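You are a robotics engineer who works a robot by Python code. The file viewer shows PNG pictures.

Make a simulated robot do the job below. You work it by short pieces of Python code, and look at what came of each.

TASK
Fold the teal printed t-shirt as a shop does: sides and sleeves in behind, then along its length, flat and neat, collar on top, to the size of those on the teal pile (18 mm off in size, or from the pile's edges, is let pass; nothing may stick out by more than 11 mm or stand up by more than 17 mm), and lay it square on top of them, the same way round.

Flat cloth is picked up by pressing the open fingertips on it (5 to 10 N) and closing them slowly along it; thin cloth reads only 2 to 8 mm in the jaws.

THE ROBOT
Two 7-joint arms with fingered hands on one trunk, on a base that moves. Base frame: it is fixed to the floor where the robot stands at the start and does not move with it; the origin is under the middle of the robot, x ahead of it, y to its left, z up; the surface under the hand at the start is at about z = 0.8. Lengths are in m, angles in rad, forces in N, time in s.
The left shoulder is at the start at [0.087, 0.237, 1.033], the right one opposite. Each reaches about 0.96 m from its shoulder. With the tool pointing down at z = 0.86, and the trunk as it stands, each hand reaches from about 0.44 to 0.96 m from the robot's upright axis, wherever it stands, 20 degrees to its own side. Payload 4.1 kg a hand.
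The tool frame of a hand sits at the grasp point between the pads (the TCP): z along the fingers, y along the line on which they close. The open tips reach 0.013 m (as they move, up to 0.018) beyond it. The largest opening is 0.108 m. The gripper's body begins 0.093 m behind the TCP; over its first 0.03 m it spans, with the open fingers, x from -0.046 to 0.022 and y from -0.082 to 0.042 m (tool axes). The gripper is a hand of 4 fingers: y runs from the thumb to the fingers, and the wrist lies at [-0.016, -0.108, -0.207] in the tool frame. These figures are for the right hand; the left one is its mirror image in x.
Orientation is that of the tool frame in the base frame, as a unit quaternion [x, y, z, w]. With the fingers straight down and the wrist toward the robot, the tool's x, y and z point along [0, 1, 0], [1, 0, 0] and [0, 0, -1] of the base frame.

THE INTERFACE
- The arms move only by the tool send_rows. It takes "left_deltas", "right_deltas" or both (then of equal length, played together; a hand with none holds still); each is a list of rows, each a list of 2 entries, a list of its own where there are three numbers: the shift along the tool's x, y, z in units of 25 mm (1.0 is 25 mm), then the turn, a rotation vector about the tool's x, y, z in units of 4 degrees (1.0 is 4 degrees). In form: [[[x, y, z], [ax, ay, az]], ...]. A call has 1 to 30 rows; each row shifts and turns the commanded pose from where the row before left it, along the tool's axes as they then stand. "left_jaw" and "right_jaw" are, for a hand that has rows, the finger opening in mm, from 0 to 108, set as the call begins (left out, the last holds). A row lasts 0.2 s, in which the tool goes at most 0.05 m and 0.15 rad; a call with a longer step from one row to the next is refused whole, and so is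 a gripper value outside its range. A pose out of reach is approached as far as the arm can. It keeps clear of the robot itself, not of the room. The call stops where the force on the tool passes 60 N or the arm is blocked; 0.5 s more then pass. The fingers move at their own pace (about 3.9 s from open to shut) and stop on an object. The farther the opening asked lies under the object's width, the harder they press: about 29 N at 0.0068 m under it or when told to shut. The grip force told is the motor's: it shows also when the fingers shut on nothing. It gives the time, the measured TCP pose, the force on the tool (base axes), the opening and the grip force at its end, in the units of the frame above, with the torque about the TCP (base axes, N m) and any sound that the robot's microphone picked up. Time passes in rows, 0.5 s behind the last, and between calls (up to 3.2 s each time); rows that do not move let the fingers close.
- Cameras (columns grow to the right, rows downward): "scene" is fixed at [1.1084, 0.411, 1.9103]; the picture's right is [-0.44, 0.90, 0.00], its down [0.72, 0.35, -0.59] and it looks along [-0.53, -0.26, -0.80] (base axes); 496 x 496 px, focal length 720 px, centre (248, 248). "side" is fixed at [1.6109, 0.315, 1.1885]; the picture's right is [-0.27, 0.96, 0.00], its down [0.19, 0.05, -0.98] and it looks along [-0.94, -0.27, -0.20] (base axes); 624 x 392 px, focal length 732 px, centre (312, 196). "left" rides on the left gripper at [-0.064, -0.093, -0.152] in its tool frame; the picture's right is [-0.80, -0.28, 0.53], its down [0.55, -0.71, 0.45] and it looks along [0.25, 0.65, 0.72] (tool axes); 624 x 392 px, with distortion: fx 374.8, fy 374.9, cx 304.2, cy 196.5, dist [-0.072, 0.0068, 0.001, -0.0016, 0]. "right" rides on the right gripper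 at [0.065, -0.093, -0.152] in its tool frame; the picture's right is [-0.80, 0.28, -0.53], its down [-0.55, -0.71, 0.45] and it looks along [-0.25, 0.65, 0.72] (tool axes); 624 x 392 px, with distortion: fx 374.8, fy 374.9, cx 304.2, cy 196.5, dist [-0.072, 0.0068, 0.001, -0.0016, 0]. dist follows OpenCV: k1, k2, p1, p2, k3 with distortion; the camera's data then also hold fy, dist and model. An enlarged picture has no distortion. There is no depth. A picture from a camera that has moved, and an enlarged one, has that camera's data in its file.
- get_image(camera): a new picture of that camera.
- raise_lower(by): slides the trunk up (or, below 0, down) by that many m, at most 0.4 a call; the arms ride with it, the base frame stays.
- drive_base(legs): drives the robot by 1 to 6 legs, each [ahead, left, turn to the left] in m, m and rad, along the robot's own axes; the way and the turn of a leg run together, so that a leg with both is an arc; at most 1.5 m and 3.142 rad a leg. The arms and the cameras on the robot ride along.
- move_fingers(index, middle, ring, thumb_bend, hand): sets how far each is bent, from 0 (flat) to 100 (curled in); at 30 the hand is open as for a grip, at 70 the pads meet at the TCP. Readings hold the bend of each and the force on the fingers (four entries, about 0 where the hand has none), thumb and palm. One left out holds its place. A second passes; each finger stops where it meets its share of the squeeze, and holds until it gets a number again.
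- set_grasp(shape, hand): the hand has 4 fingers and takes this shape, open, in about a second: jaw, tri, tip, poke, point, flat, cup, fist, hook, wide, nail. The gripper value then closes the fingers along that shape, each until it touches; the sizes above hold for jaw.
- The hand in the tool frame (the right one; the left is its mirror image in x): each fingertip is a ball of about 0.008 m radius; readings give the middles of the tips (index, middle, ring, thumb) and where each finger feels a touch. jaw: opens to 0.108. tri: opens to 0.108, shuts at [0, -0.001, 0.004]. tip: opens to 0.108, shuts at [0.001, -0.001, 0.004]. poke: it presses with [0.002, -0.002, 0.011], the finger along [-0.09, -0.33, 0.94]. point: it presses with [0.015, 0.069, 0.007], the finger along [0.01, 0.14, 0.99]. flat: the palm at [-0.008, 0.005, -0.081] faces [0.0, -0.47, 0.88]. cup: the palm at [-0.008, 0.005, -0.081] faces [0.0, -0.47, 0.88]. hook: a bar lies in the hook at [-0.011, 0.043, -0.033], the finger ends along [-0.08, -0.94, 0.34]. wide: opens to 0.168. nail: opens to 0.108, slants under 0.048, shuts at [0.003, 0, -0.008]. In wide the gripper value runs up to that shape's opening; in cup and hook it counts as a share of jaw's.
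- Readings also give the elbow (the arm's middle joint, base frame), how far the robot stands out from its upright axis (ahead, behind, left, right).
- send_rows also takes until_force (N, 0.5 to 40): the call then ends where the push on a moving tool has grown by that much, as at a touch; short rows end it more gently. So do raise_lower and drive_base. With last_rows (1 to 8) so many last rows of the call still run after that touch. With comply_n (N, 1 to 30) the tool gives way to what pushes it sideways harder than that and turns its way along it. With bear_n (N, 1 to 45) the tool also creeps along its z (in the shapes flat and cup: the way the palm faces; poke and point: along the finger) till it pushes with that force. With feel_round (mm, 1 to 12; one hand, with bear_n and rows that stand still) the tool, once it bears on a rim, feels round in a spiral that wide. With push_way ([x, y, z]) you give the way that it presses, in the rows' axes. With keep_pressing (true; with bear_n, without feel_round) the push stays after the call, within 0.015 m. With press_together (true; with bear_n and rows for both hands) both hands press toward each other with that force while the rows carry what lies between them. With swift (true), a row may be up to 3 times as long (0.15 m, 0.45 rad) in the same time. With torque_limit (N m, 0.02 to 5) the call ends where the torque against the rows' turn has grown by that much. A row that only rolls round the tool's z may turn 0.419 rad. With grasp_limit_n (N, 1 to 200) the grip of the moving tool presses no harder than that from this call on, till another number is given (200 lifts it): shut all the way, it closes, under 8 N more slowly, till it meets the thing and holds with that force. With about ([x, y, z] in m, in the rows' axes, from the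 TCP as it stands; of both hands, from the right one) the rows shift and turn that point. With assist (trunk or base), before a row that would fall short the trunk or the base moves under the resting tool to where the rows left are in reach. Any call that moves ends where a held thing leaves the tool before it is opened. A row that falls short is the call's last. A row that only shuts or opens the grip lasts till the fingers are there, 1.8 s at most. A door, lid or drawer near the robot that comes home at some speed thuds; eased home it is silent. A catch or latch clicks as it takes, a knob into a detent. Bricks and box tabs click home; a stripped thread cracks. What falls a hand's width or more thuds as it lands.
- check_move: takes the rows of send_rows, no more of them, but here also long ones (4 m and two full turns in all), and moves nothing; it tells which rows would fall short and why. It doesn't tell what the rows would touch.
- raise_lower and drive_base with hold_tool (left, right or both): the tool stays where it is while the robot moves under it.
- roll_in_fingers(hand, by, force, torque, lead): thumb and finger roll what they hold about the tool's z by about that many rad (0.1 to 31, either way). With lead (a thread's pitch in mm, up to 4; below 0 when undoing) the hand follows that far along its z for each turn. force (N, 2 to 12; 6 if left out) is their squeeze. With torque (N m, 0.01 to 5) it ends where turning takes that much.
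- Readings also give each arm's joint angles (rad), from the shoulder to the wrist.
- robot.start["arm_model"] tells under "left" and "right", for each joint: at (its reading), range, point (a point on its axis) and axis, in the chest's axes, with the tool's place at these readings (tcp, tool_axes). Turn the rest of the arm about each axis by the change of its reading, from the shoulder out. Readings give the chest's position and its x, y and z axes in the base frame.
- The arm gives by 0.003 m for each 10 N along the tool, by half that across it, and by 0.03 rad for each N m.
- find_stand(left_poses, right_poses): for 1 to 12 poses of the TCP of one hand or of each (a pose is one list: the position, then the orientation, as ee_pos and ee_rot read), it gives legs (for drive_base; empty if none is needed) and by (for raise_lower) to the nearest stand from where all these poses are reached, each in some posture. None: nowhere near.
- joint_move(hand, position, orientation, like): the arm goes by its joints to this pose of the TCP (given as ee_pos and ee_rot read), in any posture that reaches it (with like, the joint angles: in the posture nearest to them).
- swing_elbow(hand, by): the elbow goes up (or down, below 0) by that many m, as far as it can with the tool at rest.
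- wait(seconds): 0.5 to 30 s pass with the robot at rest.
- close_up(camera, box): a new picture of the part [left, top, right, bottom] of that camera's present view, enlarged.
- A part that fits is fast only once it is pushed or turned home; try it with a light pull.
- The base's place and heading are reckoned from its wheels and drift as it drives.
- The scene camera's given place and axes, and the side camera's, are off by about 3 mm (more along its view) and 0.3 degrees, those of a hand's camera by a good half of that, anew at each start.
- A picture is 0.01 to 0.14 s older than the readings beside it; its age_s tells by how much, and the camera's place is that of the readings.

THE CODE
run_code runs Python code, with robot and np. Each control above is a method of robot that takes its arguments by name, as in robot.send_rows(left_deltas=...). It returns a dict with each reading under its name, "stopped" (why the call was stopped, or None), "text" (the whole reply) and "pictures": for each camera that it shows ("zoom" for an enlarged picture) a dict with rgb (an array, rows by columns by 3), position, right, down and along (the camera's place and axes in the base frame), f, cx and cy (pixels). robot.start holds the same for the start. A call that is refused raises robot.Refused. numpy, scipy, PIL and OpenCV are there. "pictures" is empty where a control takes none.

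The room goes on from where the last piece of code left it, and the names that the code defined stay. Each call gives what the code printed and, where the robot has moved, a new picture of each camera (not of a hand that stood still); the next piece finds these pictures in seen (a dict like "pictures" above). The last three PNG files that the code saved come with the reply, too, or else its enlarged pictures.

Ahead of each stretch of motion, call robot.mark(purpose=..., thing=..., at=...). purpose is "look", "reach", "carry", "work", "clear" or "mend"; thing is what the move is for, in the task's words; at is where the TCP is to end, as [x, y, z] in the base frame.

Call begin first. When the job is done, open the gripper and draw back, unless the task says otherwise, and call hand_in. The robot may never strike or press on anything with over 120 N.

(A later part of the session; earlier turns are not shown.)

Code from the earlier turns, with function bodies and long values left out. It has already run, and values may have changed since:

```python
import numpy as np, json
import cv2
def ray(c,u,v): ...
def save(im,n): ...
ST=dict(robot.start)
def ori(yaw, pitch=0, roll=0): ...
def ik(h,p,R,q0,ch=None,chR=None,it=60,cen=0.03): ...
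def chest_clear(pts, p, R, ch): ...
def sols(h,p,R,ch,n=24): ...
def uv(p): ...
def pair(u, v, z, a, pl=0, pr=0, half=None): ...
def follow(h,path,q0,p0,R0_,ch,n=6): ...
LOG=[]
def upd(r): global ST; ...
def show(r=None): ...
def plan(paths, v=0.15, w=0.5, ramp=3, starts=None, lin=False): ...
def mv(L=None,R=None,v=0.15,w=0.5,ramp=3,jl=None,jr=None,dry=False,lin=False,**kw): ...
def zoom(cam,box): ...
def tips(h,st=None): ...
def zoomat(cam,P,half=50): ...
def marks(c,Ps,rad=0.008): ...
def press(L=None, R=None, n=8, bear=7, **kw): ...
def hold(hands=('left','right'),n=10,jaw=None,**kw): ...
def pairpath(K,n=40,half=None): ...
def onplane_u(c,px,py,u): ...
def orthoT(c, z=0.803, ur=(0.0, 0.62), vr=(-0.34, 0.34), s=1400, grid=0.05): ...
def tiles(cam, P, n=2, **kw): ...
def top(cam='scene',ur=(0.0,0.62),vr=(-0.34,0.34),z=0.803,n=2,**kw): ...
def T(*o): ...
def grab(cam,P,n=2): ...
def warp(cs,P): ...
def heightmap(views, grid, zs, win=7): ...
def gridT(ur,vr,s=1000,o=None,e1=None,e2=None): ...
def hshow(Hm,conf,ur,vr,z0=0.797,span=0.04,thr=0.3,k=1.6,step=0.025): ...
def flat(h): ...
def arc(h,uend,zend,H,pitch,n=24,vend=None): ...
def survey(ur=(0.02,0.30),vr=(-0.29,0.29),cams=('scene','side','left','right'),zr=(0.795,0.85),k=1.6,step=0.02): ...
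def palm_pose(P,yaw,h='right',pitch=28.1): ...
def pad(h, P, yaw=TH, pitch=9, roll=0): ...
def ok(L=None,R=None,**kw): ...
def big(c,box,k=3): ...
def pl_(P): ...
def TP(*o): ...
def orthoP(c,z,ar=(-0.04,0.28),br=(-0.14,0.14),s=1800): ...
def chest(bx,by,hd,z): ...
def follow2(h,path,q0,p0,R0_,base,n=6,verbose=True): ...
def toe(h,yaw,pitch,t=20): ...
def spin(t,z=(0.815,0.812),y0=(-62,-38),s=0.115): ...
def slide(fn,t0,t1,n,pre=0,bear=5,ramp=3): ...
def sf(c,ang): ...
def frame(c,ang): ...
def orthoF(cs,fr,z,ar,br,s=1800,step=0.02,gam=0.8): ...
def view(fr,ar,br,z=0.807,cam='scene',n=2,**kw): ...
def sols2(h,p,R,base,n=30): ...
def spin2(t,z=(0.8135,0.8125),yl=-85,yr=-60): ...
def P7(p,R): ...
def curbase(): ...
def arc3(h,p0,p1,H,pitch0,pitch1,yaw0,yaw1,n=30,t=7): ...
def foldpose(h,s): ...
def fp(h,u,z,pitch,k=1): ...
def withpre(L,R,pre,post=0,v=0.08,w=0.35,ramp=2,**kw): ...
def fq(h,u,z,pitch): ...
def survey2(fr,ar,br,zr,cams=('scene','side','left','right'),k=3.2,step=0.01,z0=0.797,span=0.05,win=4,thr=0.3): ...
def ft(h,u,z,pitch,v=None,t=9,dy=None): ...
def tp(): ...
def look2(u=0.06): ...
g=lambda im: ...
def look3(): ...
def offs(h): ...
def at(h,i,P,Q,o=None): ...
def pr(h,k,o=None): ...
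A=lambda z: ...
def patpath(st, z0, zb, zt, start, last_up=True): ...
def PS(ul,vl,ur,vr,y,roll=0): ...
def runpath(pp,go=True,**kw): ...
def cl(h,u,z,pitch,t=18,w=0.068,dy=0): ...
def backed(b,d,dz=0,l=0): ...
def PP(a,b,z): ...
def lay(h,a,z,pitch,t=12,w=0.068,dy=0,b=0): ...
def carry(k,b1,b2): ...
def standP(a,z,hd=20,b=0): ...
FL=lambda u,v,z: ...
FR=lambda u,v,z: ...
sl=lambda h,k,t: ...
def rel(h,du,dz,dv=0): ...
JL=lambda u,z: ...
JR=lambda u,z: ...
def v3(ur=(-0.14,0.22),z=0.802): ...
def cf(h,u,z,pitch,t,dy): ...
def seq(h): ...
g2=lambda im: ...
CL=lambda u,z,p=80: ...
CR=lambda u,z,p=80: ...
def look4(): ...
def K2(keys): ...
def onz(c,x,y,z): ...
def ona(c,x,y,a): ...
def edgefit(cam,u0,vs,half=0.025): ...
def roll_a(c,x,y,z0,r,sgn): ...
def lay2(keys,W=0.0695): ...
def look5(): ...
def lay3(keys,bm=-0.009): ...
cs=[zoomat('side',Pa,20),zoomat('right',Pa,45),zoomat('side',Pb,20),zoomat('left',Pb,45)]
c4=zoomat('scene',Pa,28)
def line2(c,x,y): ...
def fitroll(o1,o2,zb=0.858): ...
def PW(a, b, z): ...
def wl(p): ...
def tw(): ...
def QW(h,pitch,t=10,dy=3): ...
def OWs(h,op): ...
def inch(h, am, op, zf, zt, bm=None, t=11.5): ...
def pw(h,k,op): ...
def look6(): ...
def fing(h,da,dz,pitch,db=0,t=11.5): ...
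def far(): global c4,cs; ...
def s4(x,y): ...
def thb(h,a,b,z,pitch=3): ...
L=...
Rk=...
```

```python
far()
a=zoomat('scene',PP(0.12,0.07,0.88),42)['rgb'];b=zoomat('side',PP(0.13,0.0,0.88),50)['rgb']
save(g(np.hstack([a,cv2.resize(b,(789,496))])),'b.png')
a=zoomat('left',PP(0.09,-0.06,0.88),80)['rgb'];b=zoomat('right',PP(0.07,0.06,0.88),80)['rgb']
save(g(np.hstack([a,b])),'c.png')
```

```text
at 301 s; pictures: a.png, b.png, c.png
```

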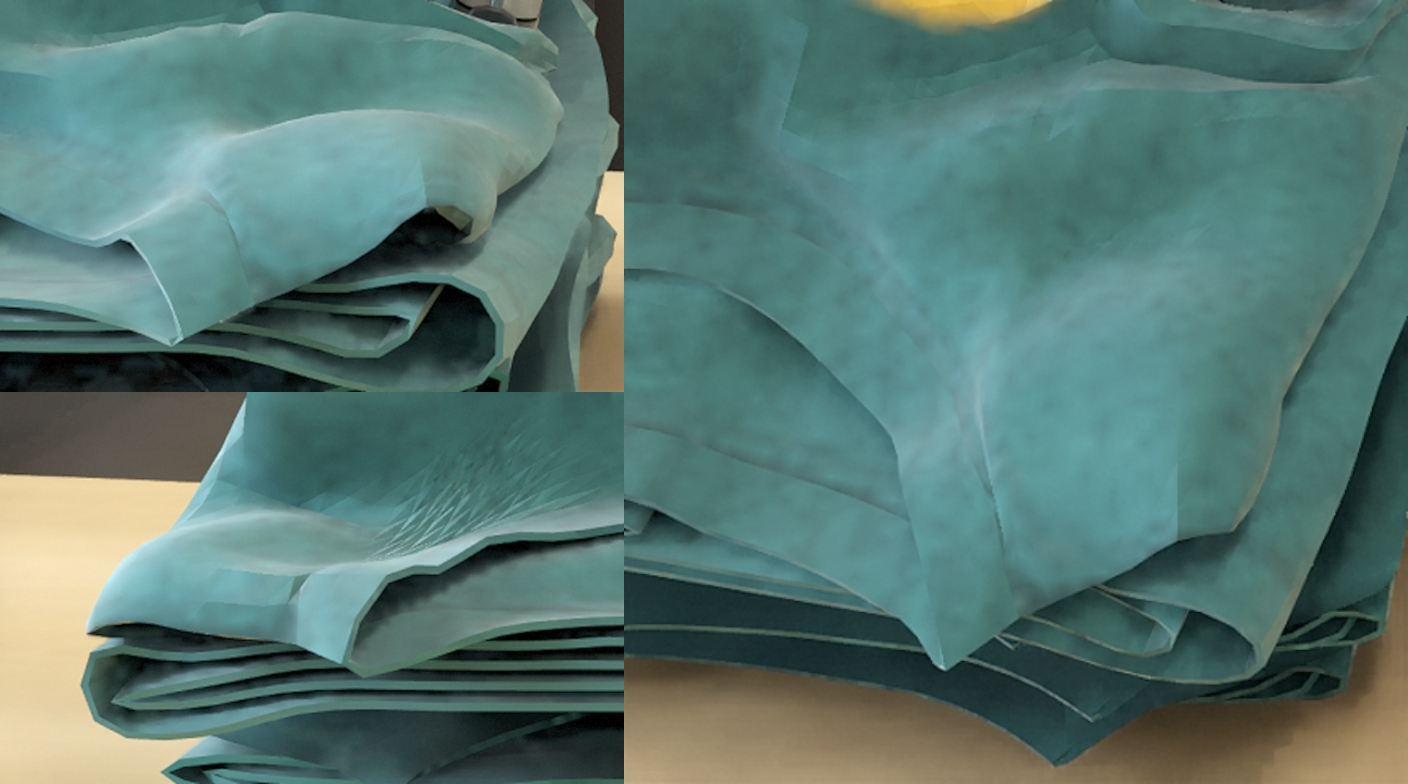

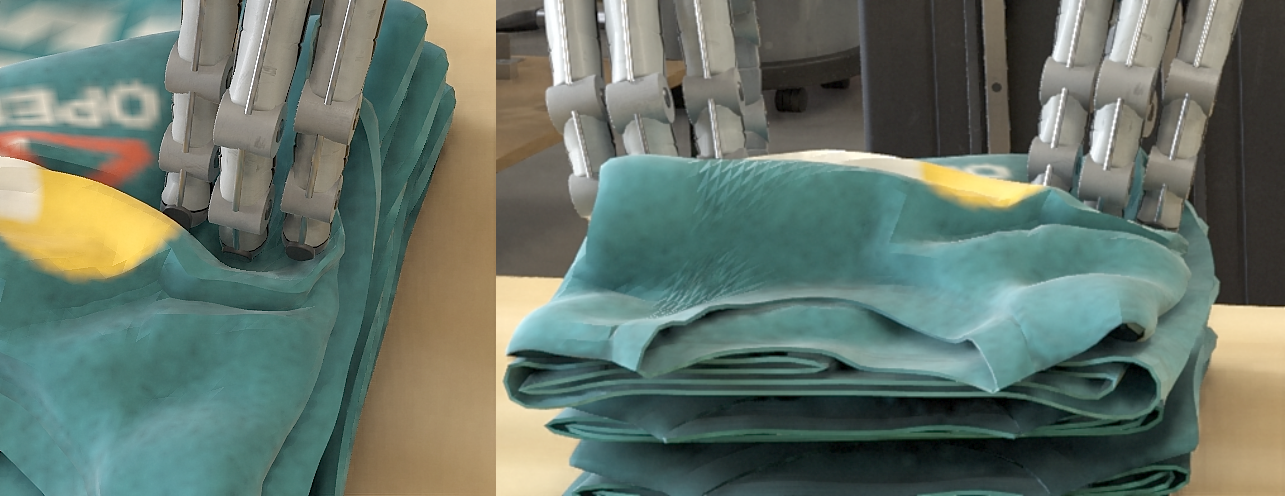

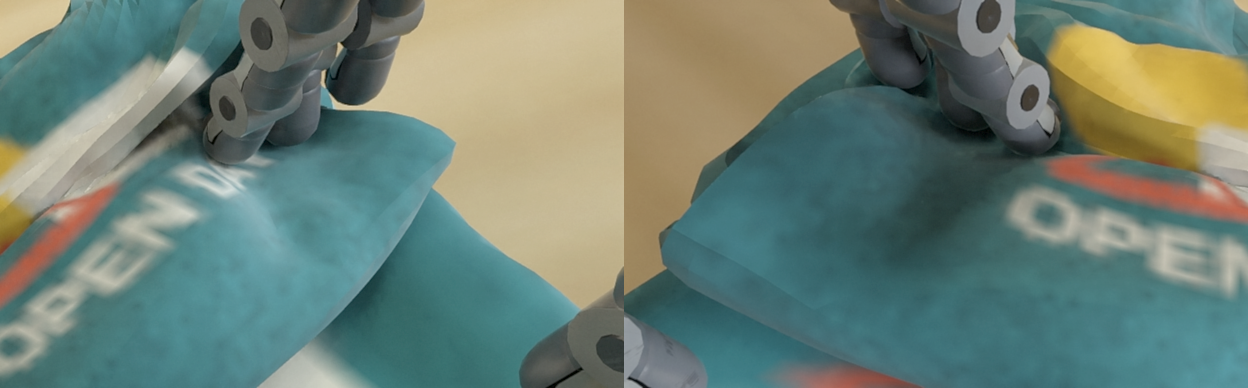

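```python
import inspect
tw()
a=zoomat('side',PP(0.11,0,0.885),46)['rgb'];b=zoomat('scene',PP(0.11,0.02,0.88),72)['rgb']
save(g(np.hstack([a,cv2.resize(b,(a.shape[0],)*2)])),'a.png')
L=robot.get_image(camera='left')['pictures']['left']['rgb'];R=robot.get_image(camera='right')['pictures']['right']['rgb']
save(np.hstack([L,R]),'b.png')
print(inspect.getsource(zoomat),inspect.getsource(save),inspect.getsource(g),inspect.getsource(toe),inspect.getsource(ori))
```

```text
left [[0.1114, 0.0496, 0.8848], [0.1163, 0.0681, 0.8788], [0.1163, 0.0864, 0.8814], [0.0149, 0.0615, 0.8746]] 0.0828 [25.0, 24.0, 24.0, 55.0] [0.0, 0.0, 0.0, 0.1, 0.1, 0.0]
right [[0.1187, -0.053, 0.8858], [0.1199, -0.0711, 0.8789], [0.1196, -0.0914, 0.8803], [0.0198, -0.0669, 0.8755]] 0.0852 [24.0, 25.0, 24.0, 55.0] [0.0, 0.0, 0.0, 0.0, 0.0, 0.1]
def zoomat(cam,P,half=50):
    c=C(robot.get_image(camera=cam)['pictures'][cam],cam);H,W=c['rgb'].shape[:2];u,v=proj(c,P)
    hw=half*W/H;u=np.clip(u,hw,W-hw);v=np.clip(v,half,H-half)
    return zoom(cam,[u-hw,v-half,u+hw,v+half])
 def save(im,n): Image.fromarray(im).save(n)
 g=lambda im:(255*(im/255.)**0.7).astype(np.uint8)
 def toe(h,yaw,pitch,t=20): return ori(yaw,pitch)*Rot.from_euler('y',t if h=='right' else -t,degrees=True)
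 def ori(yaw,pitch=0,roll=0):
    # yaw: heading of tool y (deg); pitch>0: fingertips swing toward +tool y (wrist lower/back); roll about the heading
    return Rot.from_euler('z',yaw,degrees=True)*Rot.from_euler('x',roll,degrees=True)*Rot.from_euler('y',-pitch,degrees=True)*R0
at 301 s; pictures: a.png, b.png
```

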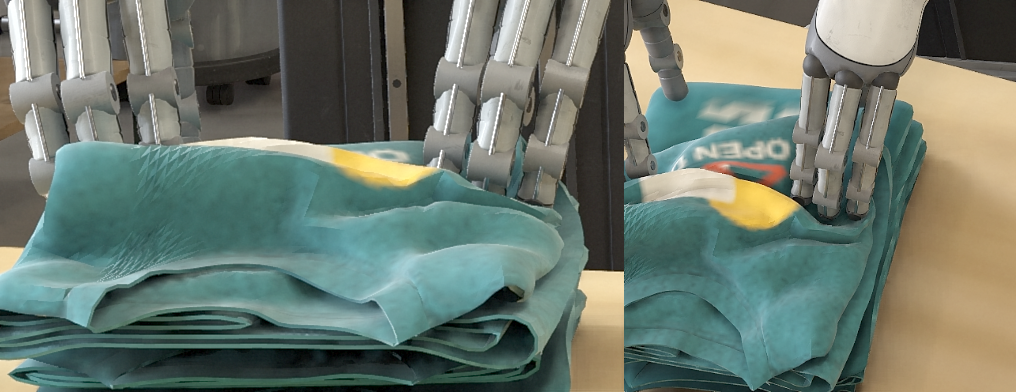

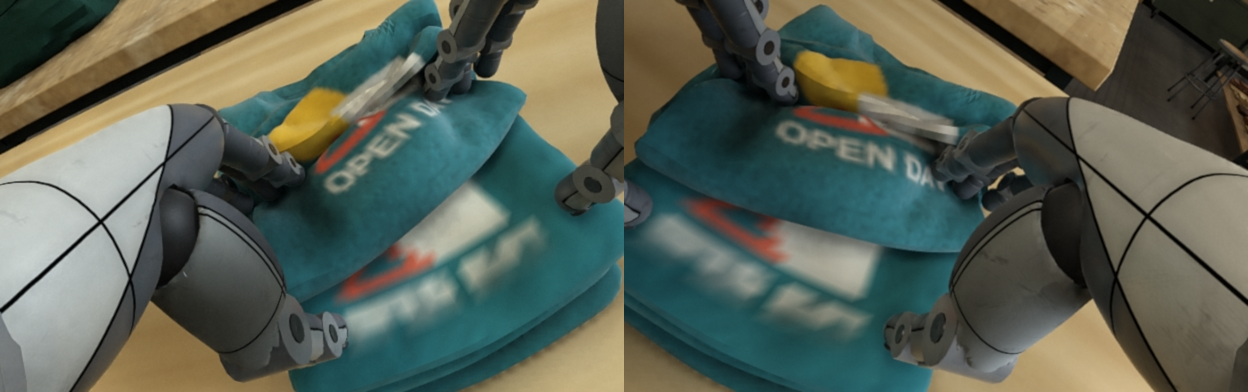

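```python
a=zoomat('side',PP(0.11,0,0.885),70)['rgb'];b=zoomat('scene',PP(0.11,0.0,0.88),100)['rgb']
save(g(np.hstack([a,cv2.resize(b,(a.shape[0],)*2)])),'a.png')
cl=zoom('left',[200,0,624,266]);cr=zoom('right',[0,0,424,266])
save(g(cv2.resize(cl['rgb'],None,fx=1.6,fy=1.6)),'b.png');save(g(cv2.resize(cr['rgb'],None,fx=1.6,fy=1.6)),'c.png')
print(a.shape,b.shape,cl['rgb'].shape)
```

```text
(392, 624, 3) (496, 496, 3) (388, 624, 3)
at 301 s; pictures: a.png, b.png, c.png
```

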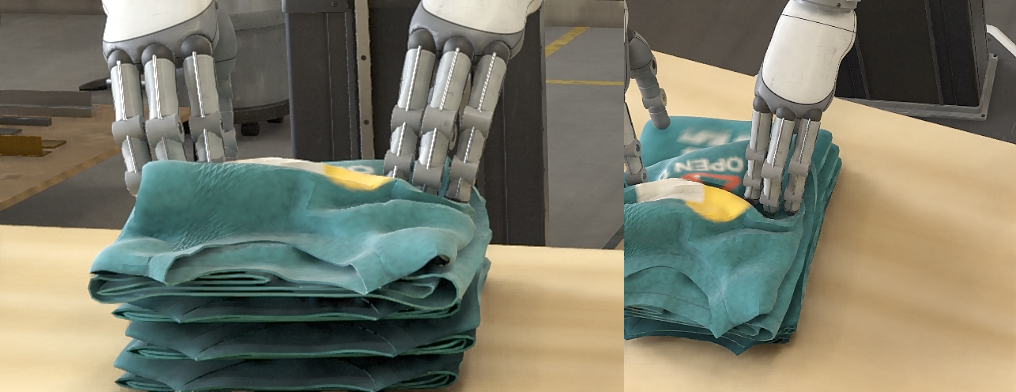

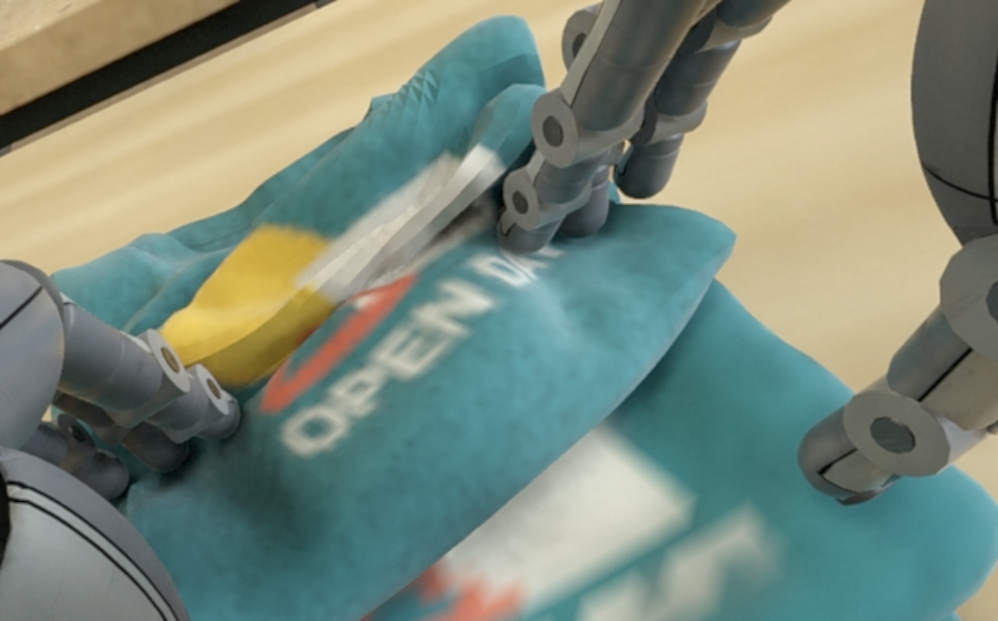

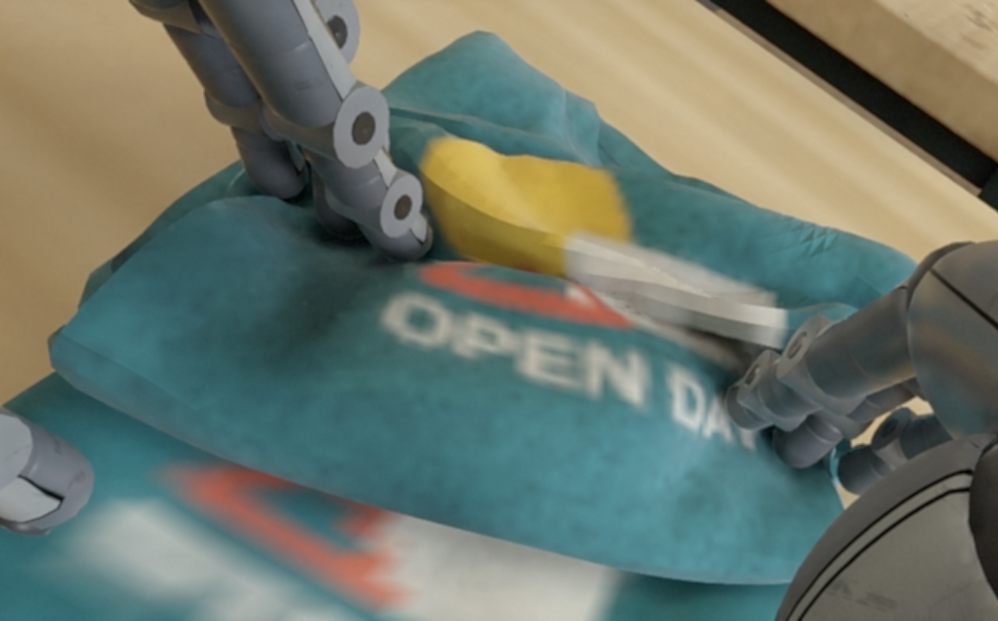

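```python
k=1/1.6
for n,(x1,y1),(x2,y2) in [('O',(310,438),(412,322)),('N',(470,302),(618,372)),('D',(508,272),(685,402)),('red tipL',(263,412),(420,272)),('red tipR',(415,275),(630,325)),('yellow/white far',(330,240),(568,238))]:
    print(n,TP((cl,x1*k,y1*k),(cr,x2*k,y2*k)))
# fold edge curves
eL=[(735,240),(715,280),(660,350),(600,415),(520,485),(440,555),(370,615)]
eR=[(55,355),(100,395),(180,435),(280,480),(400,515),(520,550),(620,572),(720,582),(785,580)]
from scipy.interpolate import interp1d
def dense(e,n=200):
    e=np.array(e,float);s=np.r_[0,np.cumsum(np.linalg.norm(np.diff(e,axis=0),axis=1))];return interp1d(s,e,axis=0)(np.linspace(0,s[-1],n))
for z in (0.865,0.875,0.885,0.895):
    def hit(c,x,y):
        d=ray(c,x*k,y*k);o=np.array(c['position']);return pl_(o+d*(z-o[2])/d[2])[:2]
    print(z,'L',[tuple(hit(cl,*p)) for p in eL]);print('   R',[tuple(hit(cr,*p)) for p in eR])
c5=zoomat('scene',PP(0.05,0.02,0.88),50);save(g(cv2.resize(c5['rgb'],(992,992))),'a.png')
print(pl_(np.array(cl['position'])),pl_(np.array(cr['position'])))
```

```text
O (array([0.0812, 0.0224, 0.891 ]), [array([-0.8, -1.4]), array([-0.7,  1.6])])
N (array([ 0.0833, -0.0262,  0.9051]), [array([-1.6, -3.1]), array([-1.7,  3.2])])
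D (array([ 0.0982, -0.0433,  0.8932]), [array([-1.1, -2. ]), array([-1. ,  2.1])])
red tipL (array([0.0977, 0.0299, 0.8909]), [array([-0.6, -1.2]), array([-0.6,  1.3])])
red tipR (array([ 0.1058, -0.022 ,  0.9009]), [array([-0.9, -1.7]), array([-0.9,  1.8])])
yellow/white far (array([ 0.0962, -0.0032,  0.9267]), [array([3.2, 5.4]), array([ 2.5, -6.1])])
0.865 L [(np.float64(0.0946), np.float64(-0.1067)), (np.float64(0.0853), np.float64(-0.0936)), (np.float64(0.0732), np.float64(-0.0688)), (np.float64(0.0638), np.float64(-0.0454)), (np.float64(0.0563), np.float64(-0.0183)), (np.float64(0.049), np.float64(0.0079)), (np.float64(0.0431), np.float64(0.03))]
   R [(np.float64(0.0471), np.float64(0.0855)), (np.float64(0.0432), np.float64(0.0716)), (np.float64(0.0431), np.float64(0.0528)), (np.float64(0.0442), np.float64(0.0295)), (np.float64(0.05), np.float64(0.0034)), (np.float64(0.0562), np.float64(-0.0246)), (np.float64(0.0636), np.float64(-0.0486)), (np.float64(0.075), np.float64(-0.0734)), (np.float64(0.0857), np.float64(-0.0902))]
0.875 L [(np.float64(0.0858), np.float64(-0.0991)), (np.float64(0.0771), np.float64(-0.0868)), (np.float64(0.0656), np.float64(-0.0634)), (np.float64(0.0568), np.float64(-0.0413)), (np.float64(0.0497), np.float64(-0.0158)), (np.float64(0.0428), np.float64(0.0089)), (np.float64(0.0372), np.float64(0.0298))]
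   R [(np.float64(0.0412), np.float64(0.0782)), (np.float64(0.0375), np.float64(0.0651)), (np.float64(0.0375), np.float64(0.0474)), (np.float64(0.0385), np.float64(0.0255)), (np.float64(0.044), np.float64(0.0009)), (np.float64(0.0498), np.float64(-0.0255)), (np.float64(0.0568), np.float64(-0.0482)), (np.float64(0.0675), np.float64(-0.0715)), (np.float64(0.0776), np.float64(-0.0873))]
0.885 L [(np.float64(0.077), np.float64(-0.0916)), (np.float64(0.0689), np.float64(-0.08)), (np.float64(0.0581), np.float64(-0.058)), (np.float64(0.0498), np.float64(-0.0373)), (np.float64(0.0431), np.float64(-0.0133)), (np.float64(0.0366), np.float64(0.01)), (np.float64(0.0314), np.float64(0.0296))]
   R [(np.float64(0.0353), np.float64(0.0709)), (np.float64(0.0319), np.float64(0.0587)), (np.float64(0.0319), np.float64(0.042)), (np.float64(0.0328), np.float64(0.0214)), (np.float64(0.038), np.float64(-0.0017)), (np.float64(0.0434), np.float64(-0.0264)), (np.float64(0.05), np.float64(-0.0477)), (np.float64(0.0601), np.float64(-0.0696)), (np.float64(0.0695), np.float64(-0.0844))]
0.895 L [(np.float64(0.0683), np.float64(-0.084)), (np.float64(0.0606), np.float64(-0.0732)), (np.float64(0.0505), np.float64(-0.0526)), (np.float64(0.0428), np.float64(-0.0332)), (np.float64(0.0365), np.float64(-0.0108)), (np.float64(0.0304), np.float64(0.011)), (np.float64(0.0255), np.float64(0.0294))]
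   R [(np.float64(0.0295), np.float64(0.0636)), (np.float64(0.0263), np.float64(0.0522)), (np.float64(0.0263), np.float64(0.0366)), (np.float64(0.0272), np.float64(0.0174)), (np.float64(0.0319), np.float64(-0.0042)), (np.float64(0.0371), np.float64(-0.0273)), (np.float64(0.0432), np.float64(-0.0472)), (np.float64(0.0526), np.float64(-0.0677)), (np.float64(0.0614), np.float64(-0.0815))]
[-0.0597  0.0261  1.041 ] [-0.054  -0.0403  1.0375]
at 301 s; pictures: a.png
```

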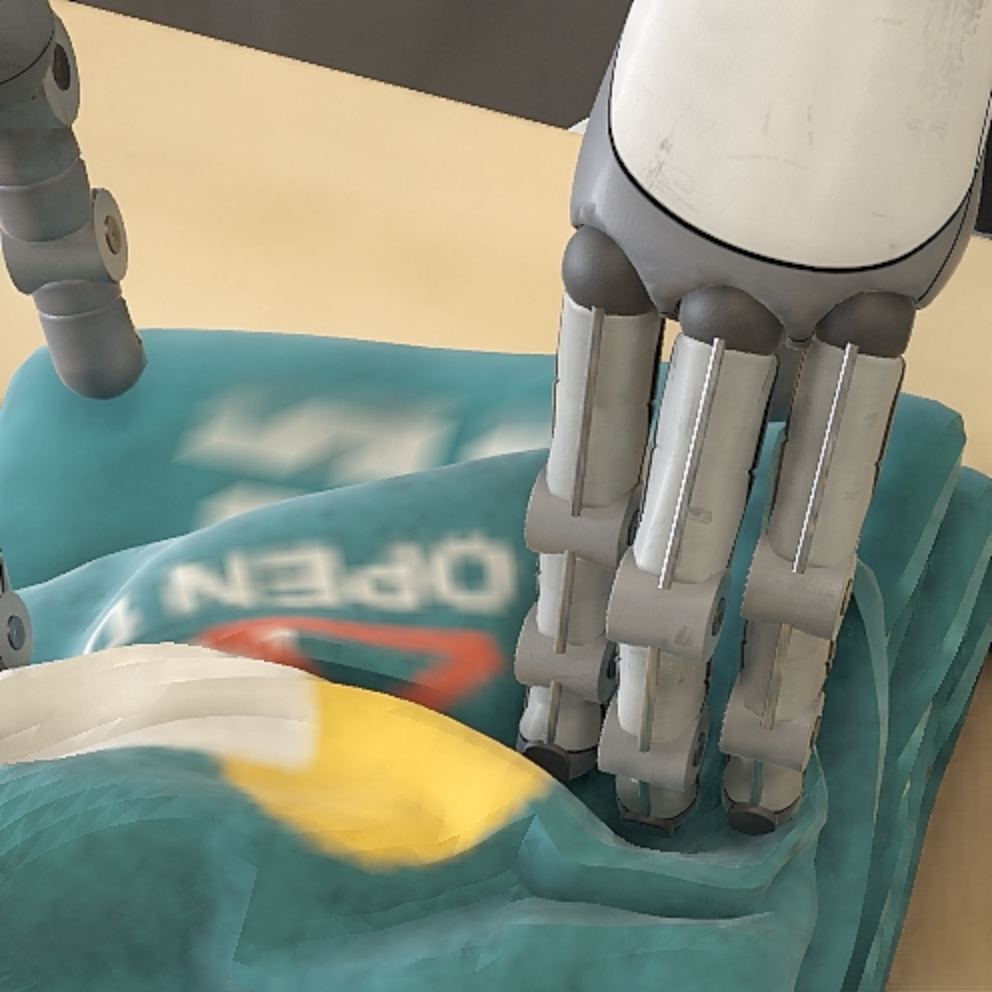

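```python
for n,(x1,y1),(x2,y2),(x3,y3) in [('O',(310,438),(412,322),(465,582)),('N',(470,302),(618,372),(207,585)),('red tipL',(263,412),(420,272),(503,660))]:
    print(n,TP((cl,x1*k,y1*k),(cr,x2*k,y2*k),(c5,x3/2,y3/2)))
eS=[(0,588),(100,555),(200,525),(300,490),(400,470),(520,450),(775,425)]
for z in (0.865,0.875,0.885,0.895):
    def hit2(c,x,y):
        d=ray(c,x/2,y/2);o=np.array(c['position']);return np.round(pl_(o+d*(z-o[2])/d[2])[:2],3).tolist()
    print(z,[hit2(c5,*p) for p in eS])
far()
c6=zoomat('scene',PP(0.19,0.0,0.88),62);save(g(cv2.resize(c6['rgb'],(992,992))),'b.png')
```

```text
O (array([0.0805, 0.0229, 0.8914]), [array([-1.8, -0.2]), array([-3.1,  1.1]), array([-4. ,  0.4])])
N (array([ 0.0898, -0.0248,  0.8979]), [array([-9.6,  3.5]), array([-4.1,  4. ]), array([-13.2,  -3.2])])
red tipL (array([0.0975, 0.0318, 0.8903]), [array([-3.8,  2.2]), array([-5.5,  0.5]), array([-10.7,   1. ])])
0.865 [[0.07, -0.074], [0.06, -0.057], [0.051, -0.04], [0.041, -0.024], [0.034, -0.006], [0.027, 0.015], [0.016, 0.062]]
0.875 [[0.078, -0.068], [0.068, -0.052], [0.059, -0.036], [0.049, -0.019], [0.042, -0.002], [0.035, 0.019], [0.024, 0.066]]
0.885 [[0.085, -0.064], [0.076, -0.047], [0.067, -0.031], [0.057, -0.015], [0.05, 0.002], [0.043, 0.024], [0.032, 0.07]]
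0.895 [[0.093, -0.058], [0.084, -0.042], [0.075, -0.026], [0.065, -0.01], [0.058, 0.007], [0.051, 0.028], [0.04, 0.074]]
at 301 s; pictures: a.png, b.png
```

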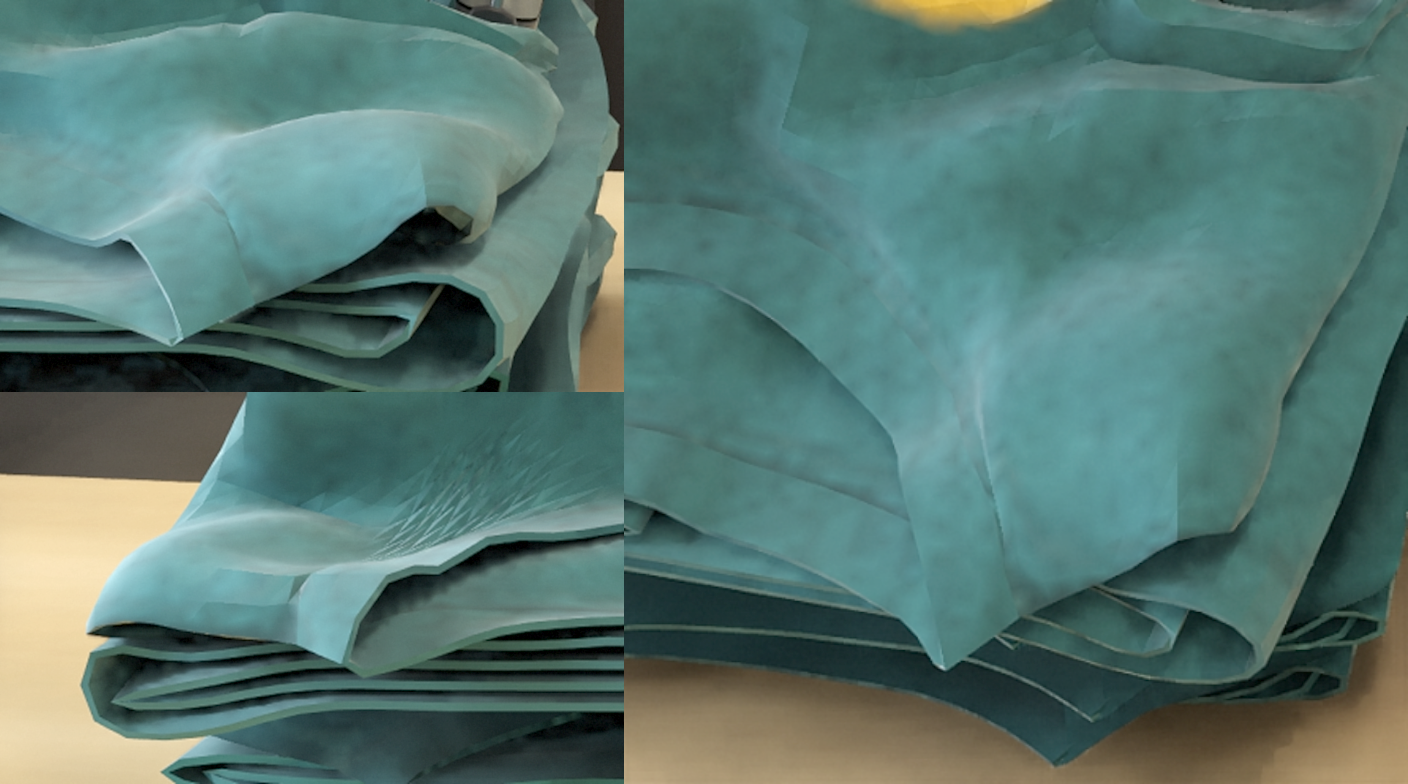

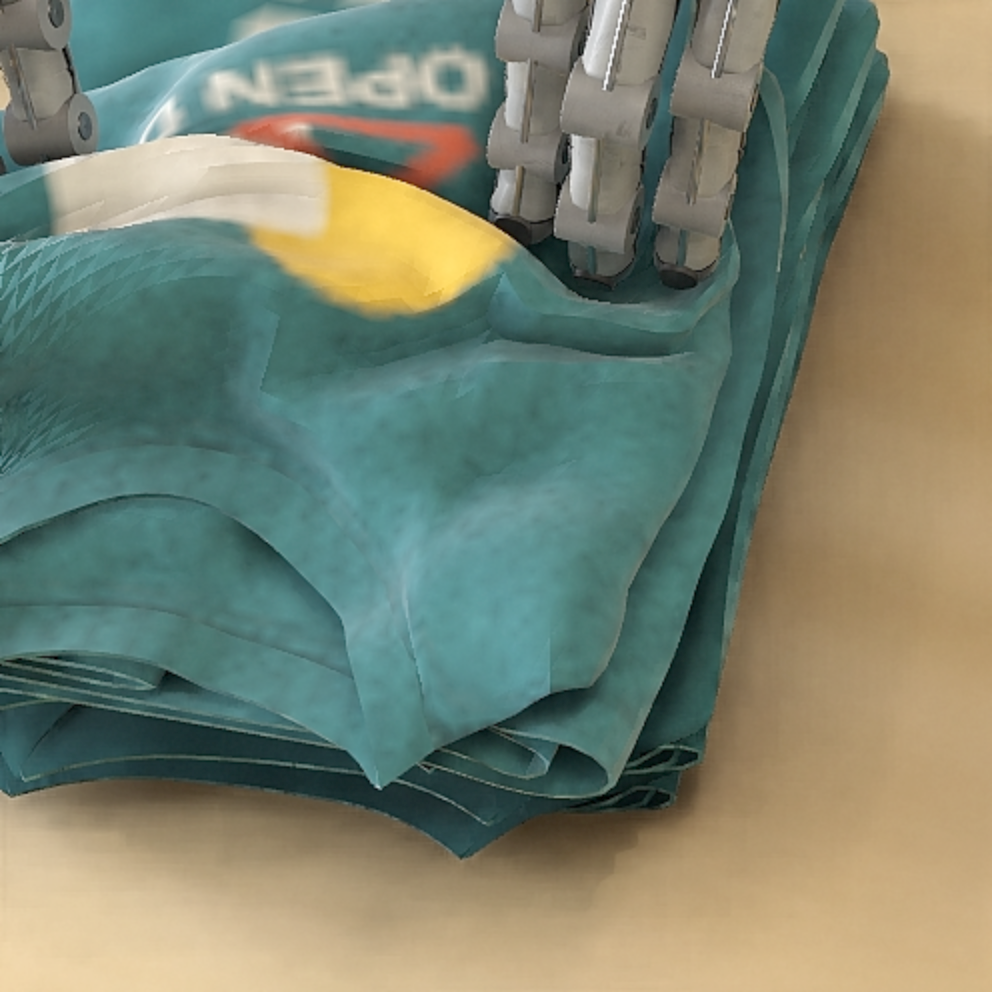

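```python
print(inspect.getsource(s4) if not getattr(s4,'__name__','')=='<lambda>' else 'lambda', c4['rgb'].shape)
f=c4['rgb'].shape[0]/784
for n,p,q in [('tipL',(177,343),(942,668)),('hemL',(500,335),(1260,668)),('shL',(490,225),(1235,530))]:
    print(n,TP((cs[0],*p),(c4,(q[0]-624)*f,q[1]*f)))
c7=zoomat('scene',PP(0.19,-0.07,0.875),40)
save(g(np.hstack([cv2.resize(cs[1]['rgb'],(1248,784))[:, :700],cv2.resize(c7['rgb'],(784,784))])),'a.png')
full=robot.get_image(camera='scene')['pictures']['scene']['rgb'];save(g(cv2.resize(full,(992,992))),'b.png')
```

```text
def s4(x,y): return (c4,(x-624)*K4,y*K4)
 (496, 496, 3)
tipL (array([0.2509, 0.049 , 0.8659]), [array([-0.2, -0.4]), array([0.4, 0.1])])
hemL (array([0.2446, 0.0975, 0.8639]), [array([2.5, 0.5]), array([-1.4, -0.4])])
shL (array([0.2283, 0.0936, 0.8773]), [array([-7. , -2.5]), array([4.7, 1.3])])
at 301 s; pictures: a.png, b.png
```

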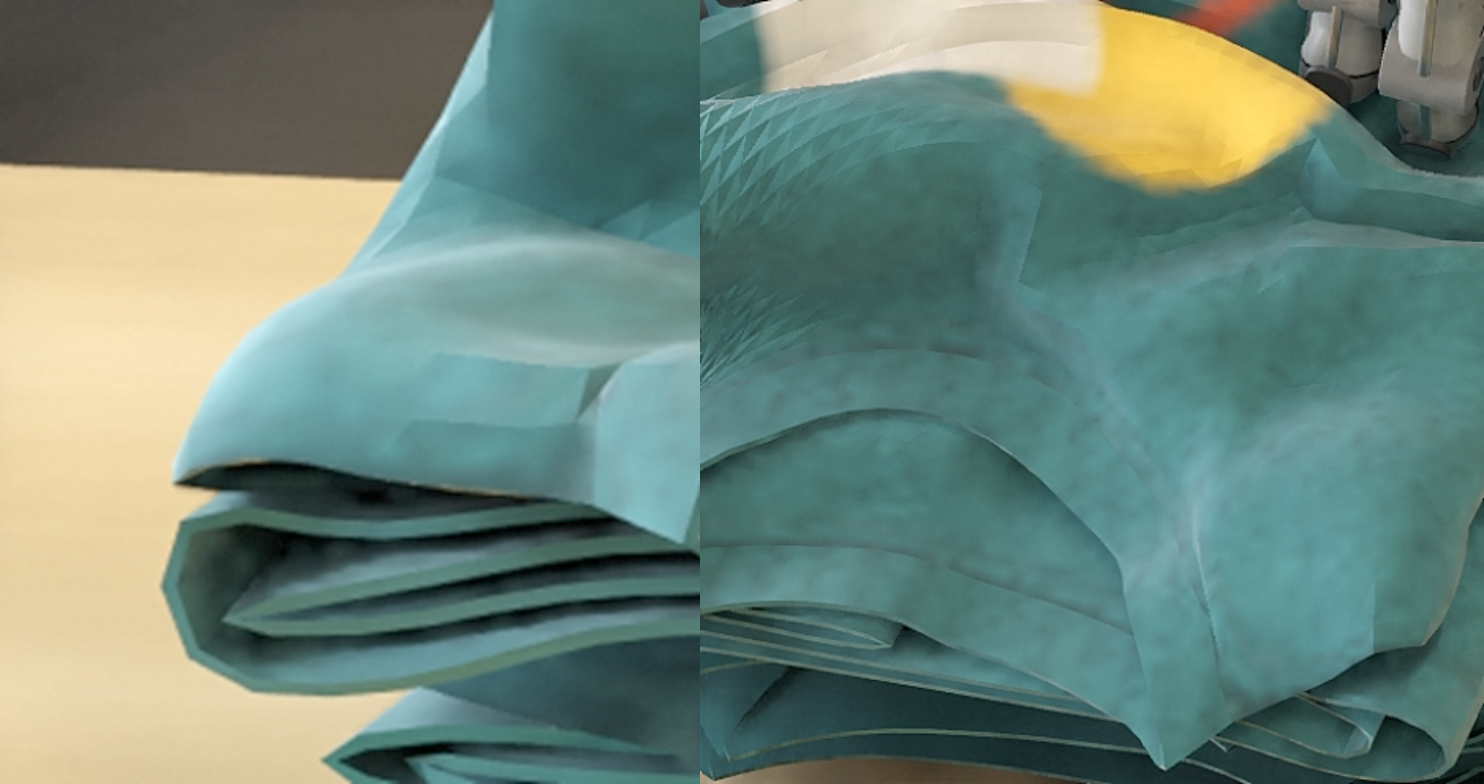

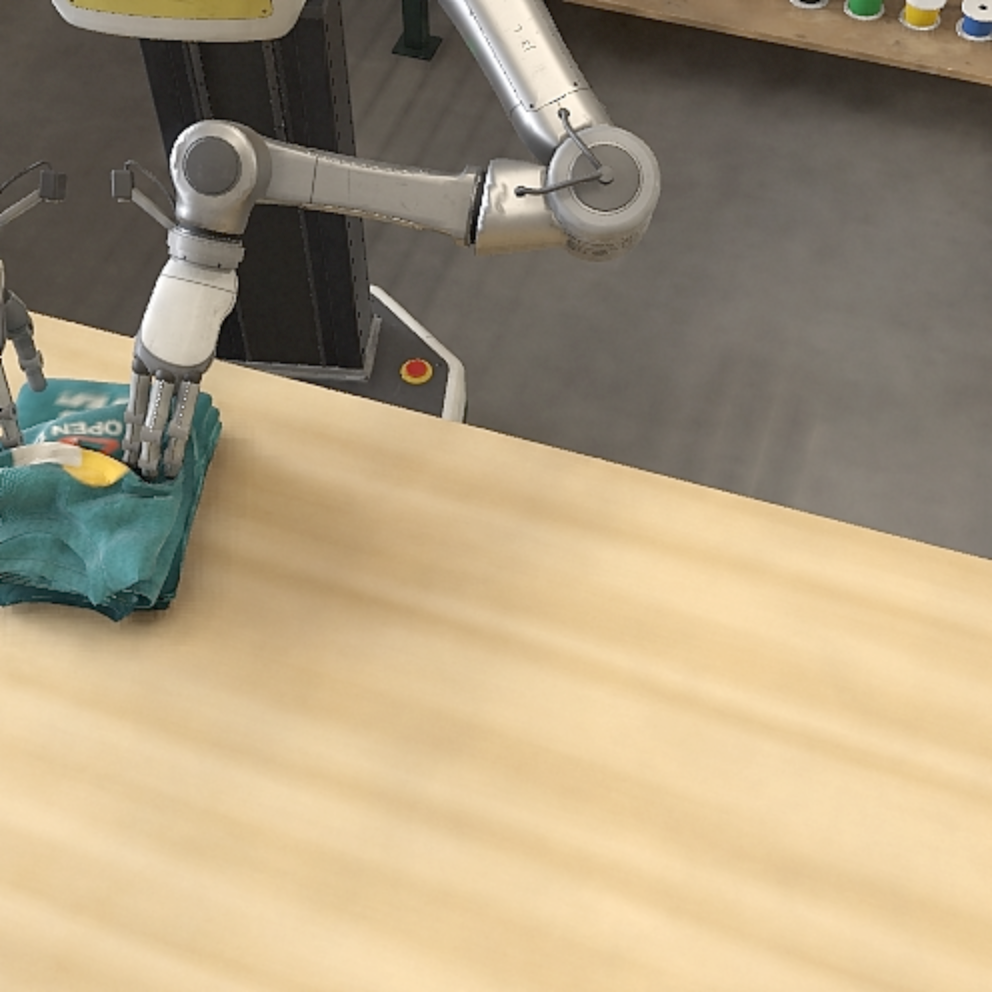

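```python
seenb={}
for r in LOG:
    for h in('right',):
        if h+'_bend' in r and h+'_fingertips' in r:
            b=r[h+'_bend'];t=np.array(r[h+'_fingertips'])
            seenb[('th',round(b[3]))]=np.round(t[3],4).tolist();seenb[('mid',round(b[1]))]=np.round(t[1],4).tolist()
for kk in sorted(seenb): print(kk,seenb[kk])
print(ST['text'][:3000])
```

```text
('mid', 0) [-0.0109, 0.114, -0.021]
('mid', 1) [-0.0123, 0.113, -0.0194]
('mid', 5) [-0.0105, 0.1089, -0.0141]
('mid', 15) [-0.0093, 0.0885, -0.017]
('mid', 19) [-0.0102, 0.0831, -0.01]
('mid', 22) [-0.0099, 0.0768, -0.0064]
('mid', 23) [-0.0088, 0.0762, -0.005]
('mid', 25) [-0.0095, 0.072, 0.0036]
('mid', 27) [-0.0086, 0.0676, 0.0012]
('mid', 29) [-0.0097, 0.0628, 0.0036]
('mid', 30) [-0.0104, 0.0616, 0.0042]
('mid', 34) [-0.0097, 0.0557, 0.0039]
('mid', 35) [-0.0091, 0.0552, 0.0044]
('mid', 36) [-0.0101, 0.0536, 0.0043]
('mid', 46) [-0.0077, 0.0375, 0.0057]
('mid', 51) [-0.0097, 0.0333, 0.005]
('mid', 53) [-0.0097, 0.0311, 0.0035]
('mid', 55) [-0.0105, 0.0274, 0.0042]
('mid', 56) [-0.0101, 0.0264, 0.0042]
('mid', 57) [-0.0106, 0.0256, 0.004]
('mid', 58) [-0.0101, 0.0234, 0.0043]
('mid', 60) [-0.0096, 0.021, 0.0039]
('mid', 61) [-0.0101, 0.0198, 0.0037]
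('mid', 62) [-0.0085, 0.0183, 0.005]
('mid', 64) [-0.009, 0.0155, 0.004]
('mid', 68) [-0.006, 0.0082, 0.0062]
('mid', 69) [-0.0081, 0.0058, 0.0056]
('mid', 70) [-0.0098, 0.006, 0.0054]
('mid', 71) [-0.0098, 0.0016, 0.0049]
('mid', 72) [-0.0085, 0.0004, 0.0037]
('mid', 76) [-0.0116, -0.0105, -0.0028]
('mid', 79) [-0.0111, -0.01, -0.0148]
('th', 0) [-0.0083, -0.0769, -0.0051]
('th', 7) [-0.0095, -0.0757, -0.0042]
('th', 22) [-0.007, -0.0552, 0.0037]
('th', 30) [-0.0067, -0.0609, 0.0019]
('th', 31) [-0.0063, -0.0487, 0.0042]
('th', 32) [-0.0068, -0.0611, 0.002]
('th', 34) [-0.0071, -0.0547, 0.0031]
('th', 47) [-0.003, -0.0299, 0.0031]
('th', 50) [-0.0036, -0.0338, 0.0031]
('th', 51) [-0.0036, -0.0338, 0.0031]
('th', 53) [-0.0034, -0.031, 0.0024]
('th', 55) [-0.0019, -0.028, 0.0028]
('th', 56) [-0.002, -0.0282, 0.0029]
('th', 61) [-0.0011, -0.0208, 0.0038]
('th', 64) [0.0004, -0.015, 0.0028]
('th', 65) [0.0002, -0.0136, 0.0031]
('th', 68) [0.0005, -0.0111, 0.004]
('th', 69) [0.0003, -0.012, 0.0037]
('th', 70) [-0.0006, -0.0126, 0.0054]
('th', 71) [0.0015, -0.0088, 0.0033]
('th', 72) [0.0014, -0.007, 0.0028]
('th', 74) [0.0154, 0.0564, -0.0349]
clock: 297.5
left_ee_pos: [0.4664, -0.2489, 0.8826]
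left_ee_rot: [0.588, 0.802, -0.038, 0.096]
left_contact_force: [0.5, 0.0, 0.2]
left_mean force: [0.48, 0.07, 0.25]
left_moment: [0.01, -0.04, -0.13]
left_opening: 0.0828
left_grasp_force: 0.1
left_shape: fingers
left_bend: [25.0, 24.0, 24.0, 55.0]
left_finger forces: [0.0, 0.0, 0.0, 0.1, 0.1, 0.0]
left_fingertips: [[-0.0088, 0.0692, 0.0007], [0.0106, 0.0731, 0.0031], [0.028, 0.0725, -0.0032], [0.0012, -0.0281, 0.0039]]
left_joint angles: [0.845, 0.805, -1.199, 2.349, 0.361, -1.496, 1.637]
left_elbow: [0.163, 0.057, 1.018]
right_ee_pos: [0.5137, -0.3647, 0.8827]
right_ee_rot: [0.56, 0.822, 0.08, -0.066]
right_contact_force: [-0.8, -0.3, 0.9]
right_mean force: [-1.33, -0.62, 2.2]
right_moment: [-0.03, 0.0, 0.05]
right_opening: 0.0852
right_grasp_force: 0.0
right_shape: fingers
right_bend: [24.0, 25.0, 24.0, 55.0]
right_finger forces: [0.0, 0.0, 0.0, 0.0, 0.0, 0.1]
right_fingertips: [[0.0096, 0.0715, 0.0004], [-0.0095, 0.072, 0.0036], [-0.0292, 0.0714, -0.0018], [-0.0019, -0.028, 0.0028]]
right_joint angles: [1.216, 0.909, -1.625, 2.342, 0.372, -1.307, 1.997]
right_elbow: [0.515, -0.783, 1.137]
trunk travel left (down, up): [-0.684, 0.256]
robot x, y, heading: [-0.0164, -0.4917, 0.349]
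stands out: [0.63, 0.29, 0.52, 0.53]
chest position: [-0.0123, -0.4909, 1.1776]
chest axes: [[0.9406, 0.3396, -0.0035], [-0.3396, 0.9406, 0.0], [0.0033, 0.0012, 1.0]]
at 301 s; pictures: none, as the robot has not moved
```

```python
def QP(h,yaw,pitch,t=11.5): return toe(h,19.5+yaw,pitch,t)
def asl(p): return list(map(float,p[0]))+list(map(float,p[1].as_quat()))
Ls=[(PW(0.05,0.06,0.875),QP('left',-1.5,12)),(PW(-0.005,0.062,0.885),QP('left',-1.5,12)),(PW(-0.02,0.062,0.92),QP('left',-1.5,12))]
Rs=[(PW(0.085,-0.06,0.875),QP('right',18,12)),(PW(-0.005,-0.062,0.885),QP('right',1.5,12)),(PW(-0.02,-0.062,0.92),QP('right',1.5,12))]
r=robot.find_stand(left_poses=[asl(p) for p in Ls],right_poses=[asl(p) for p in Rs]);print(r['text'])
am=robot.start['arm_model']['left'];print(am)
```

```text
legs: []
by: 0.0
{'at': [0.8608, 1.49191, -0.09425, 2.08794, 1.49924, -1.71775, 0.76306], 'range': [[-1.15192, 2.96706], [-0.40143, 2.56563], [-2.56563, 2.56563], [0.03491, 2.51327], [-2.86234, 2.86234], [-2.00713, 2.00713], [-3.00197, 3.00197]], 'point': [[0.0659, 0.1644, 0.0008], [0.0823, 0.2357, 0.0082], [0.1145, 0.3459, 0.0135], [0.2121, 0.5952, 0.0468], [0.2817, 0.5456, 0.1164], [0.4254, 0.4395, 0.2672], [0.4587, 0.4396, 0.2235]], 'axis': [[0.0012, -0.955, -0.2967], [0.6489, -0.225, 0.7268], [-0.2803, -0.9588, -0.0466], [0.6431, -0.1516, -0.7506], [-0.4809, 0.6829, -0.5499], [-0.5484, -0.7236, -0.4191], [-0.6063, -0.0011, 0.7952]], 'slides': [False, False, False, False, False, False, False], 'tcp': [0.5348, 0.4235, 0.0608], 'tool_axes': [[-0.0017, 1.0, 0.0001], [1.0, 0.0017, 0.0057], [0.0057, 0.0001, -1.0]]}
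at 301 s; pictures: scene, side
```

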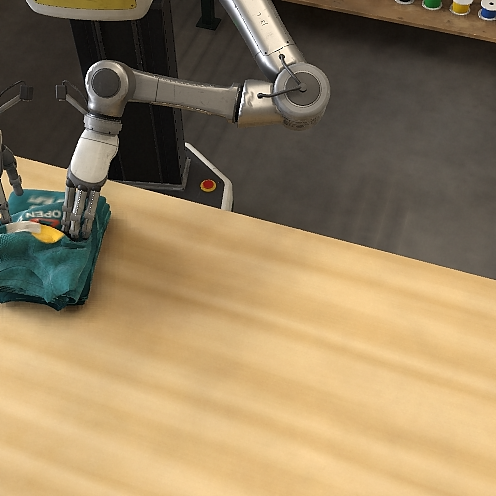

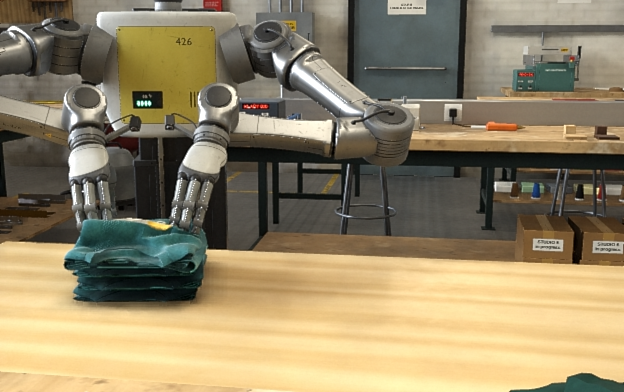

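```python
def joff(h,w):
    s=-1 if h=='left' else 1
    return dict(mid=np.array([-0.01*s,w/2+0.008,0.004]),th=np.array([s*(0.001-0.008*w/0.108),-(w/2+0.008),0.003]))
def pin(h,a,b,z,yaw,pitch=10,w=0.034,t=11.5):
    Q=QP(h,yaw,pitch,t);return PW(a,b,z)-Q.apply(joff(h,w)['th']),Q
L=[pin('left',0.026,0.058,0.910,-1.5),pin('left',0.026,0.058,0.868,-1.5),pin('left',-0.022,0.06,0.876,-1.5),pin('left',-0.04,0.06,0.92,-1.5)]
R=[pin('right',0.058,-0.064,0.910,18),pin('right',0.058,-0.064,0.868,18),pin('right',-0.022,-0.064,0.876,1.5),pin('right',-0.04,-0.064,0.92,1.5)]
ok(L,R,v=0.05,lin=True)
for h,p in(('left',L[1]),('right',R[1])):
    o=joff(h,0.034);s=-1 if h=='left' else 1
    print(h,[np.round(wl(p[0]+p[1].apply(x)),4) for x in(o['mid']+[0.019*s,0,0],o['mid'],o['mid']+[-0.018*s,0,-0.004],o['th'])])
```

```text
25 rows; every row is in reach
left [array([0.0746, 0.0463, 0.8778]), array([0.076 , 0.0649, 0.8741]), array([0.0765, 0.0833, 0.8744]), array([0.026, 0.058, 0.868])]
right [array([ 0.1016, -0.0388,  0.8778]), array([ 0.1078, -0.0562,  0.8741]), array([ 0.1133, -0.0738,  0.8744]), array([ 0.058, -0.064,  0.868])]
at 301 s; pictures: scene, side
```

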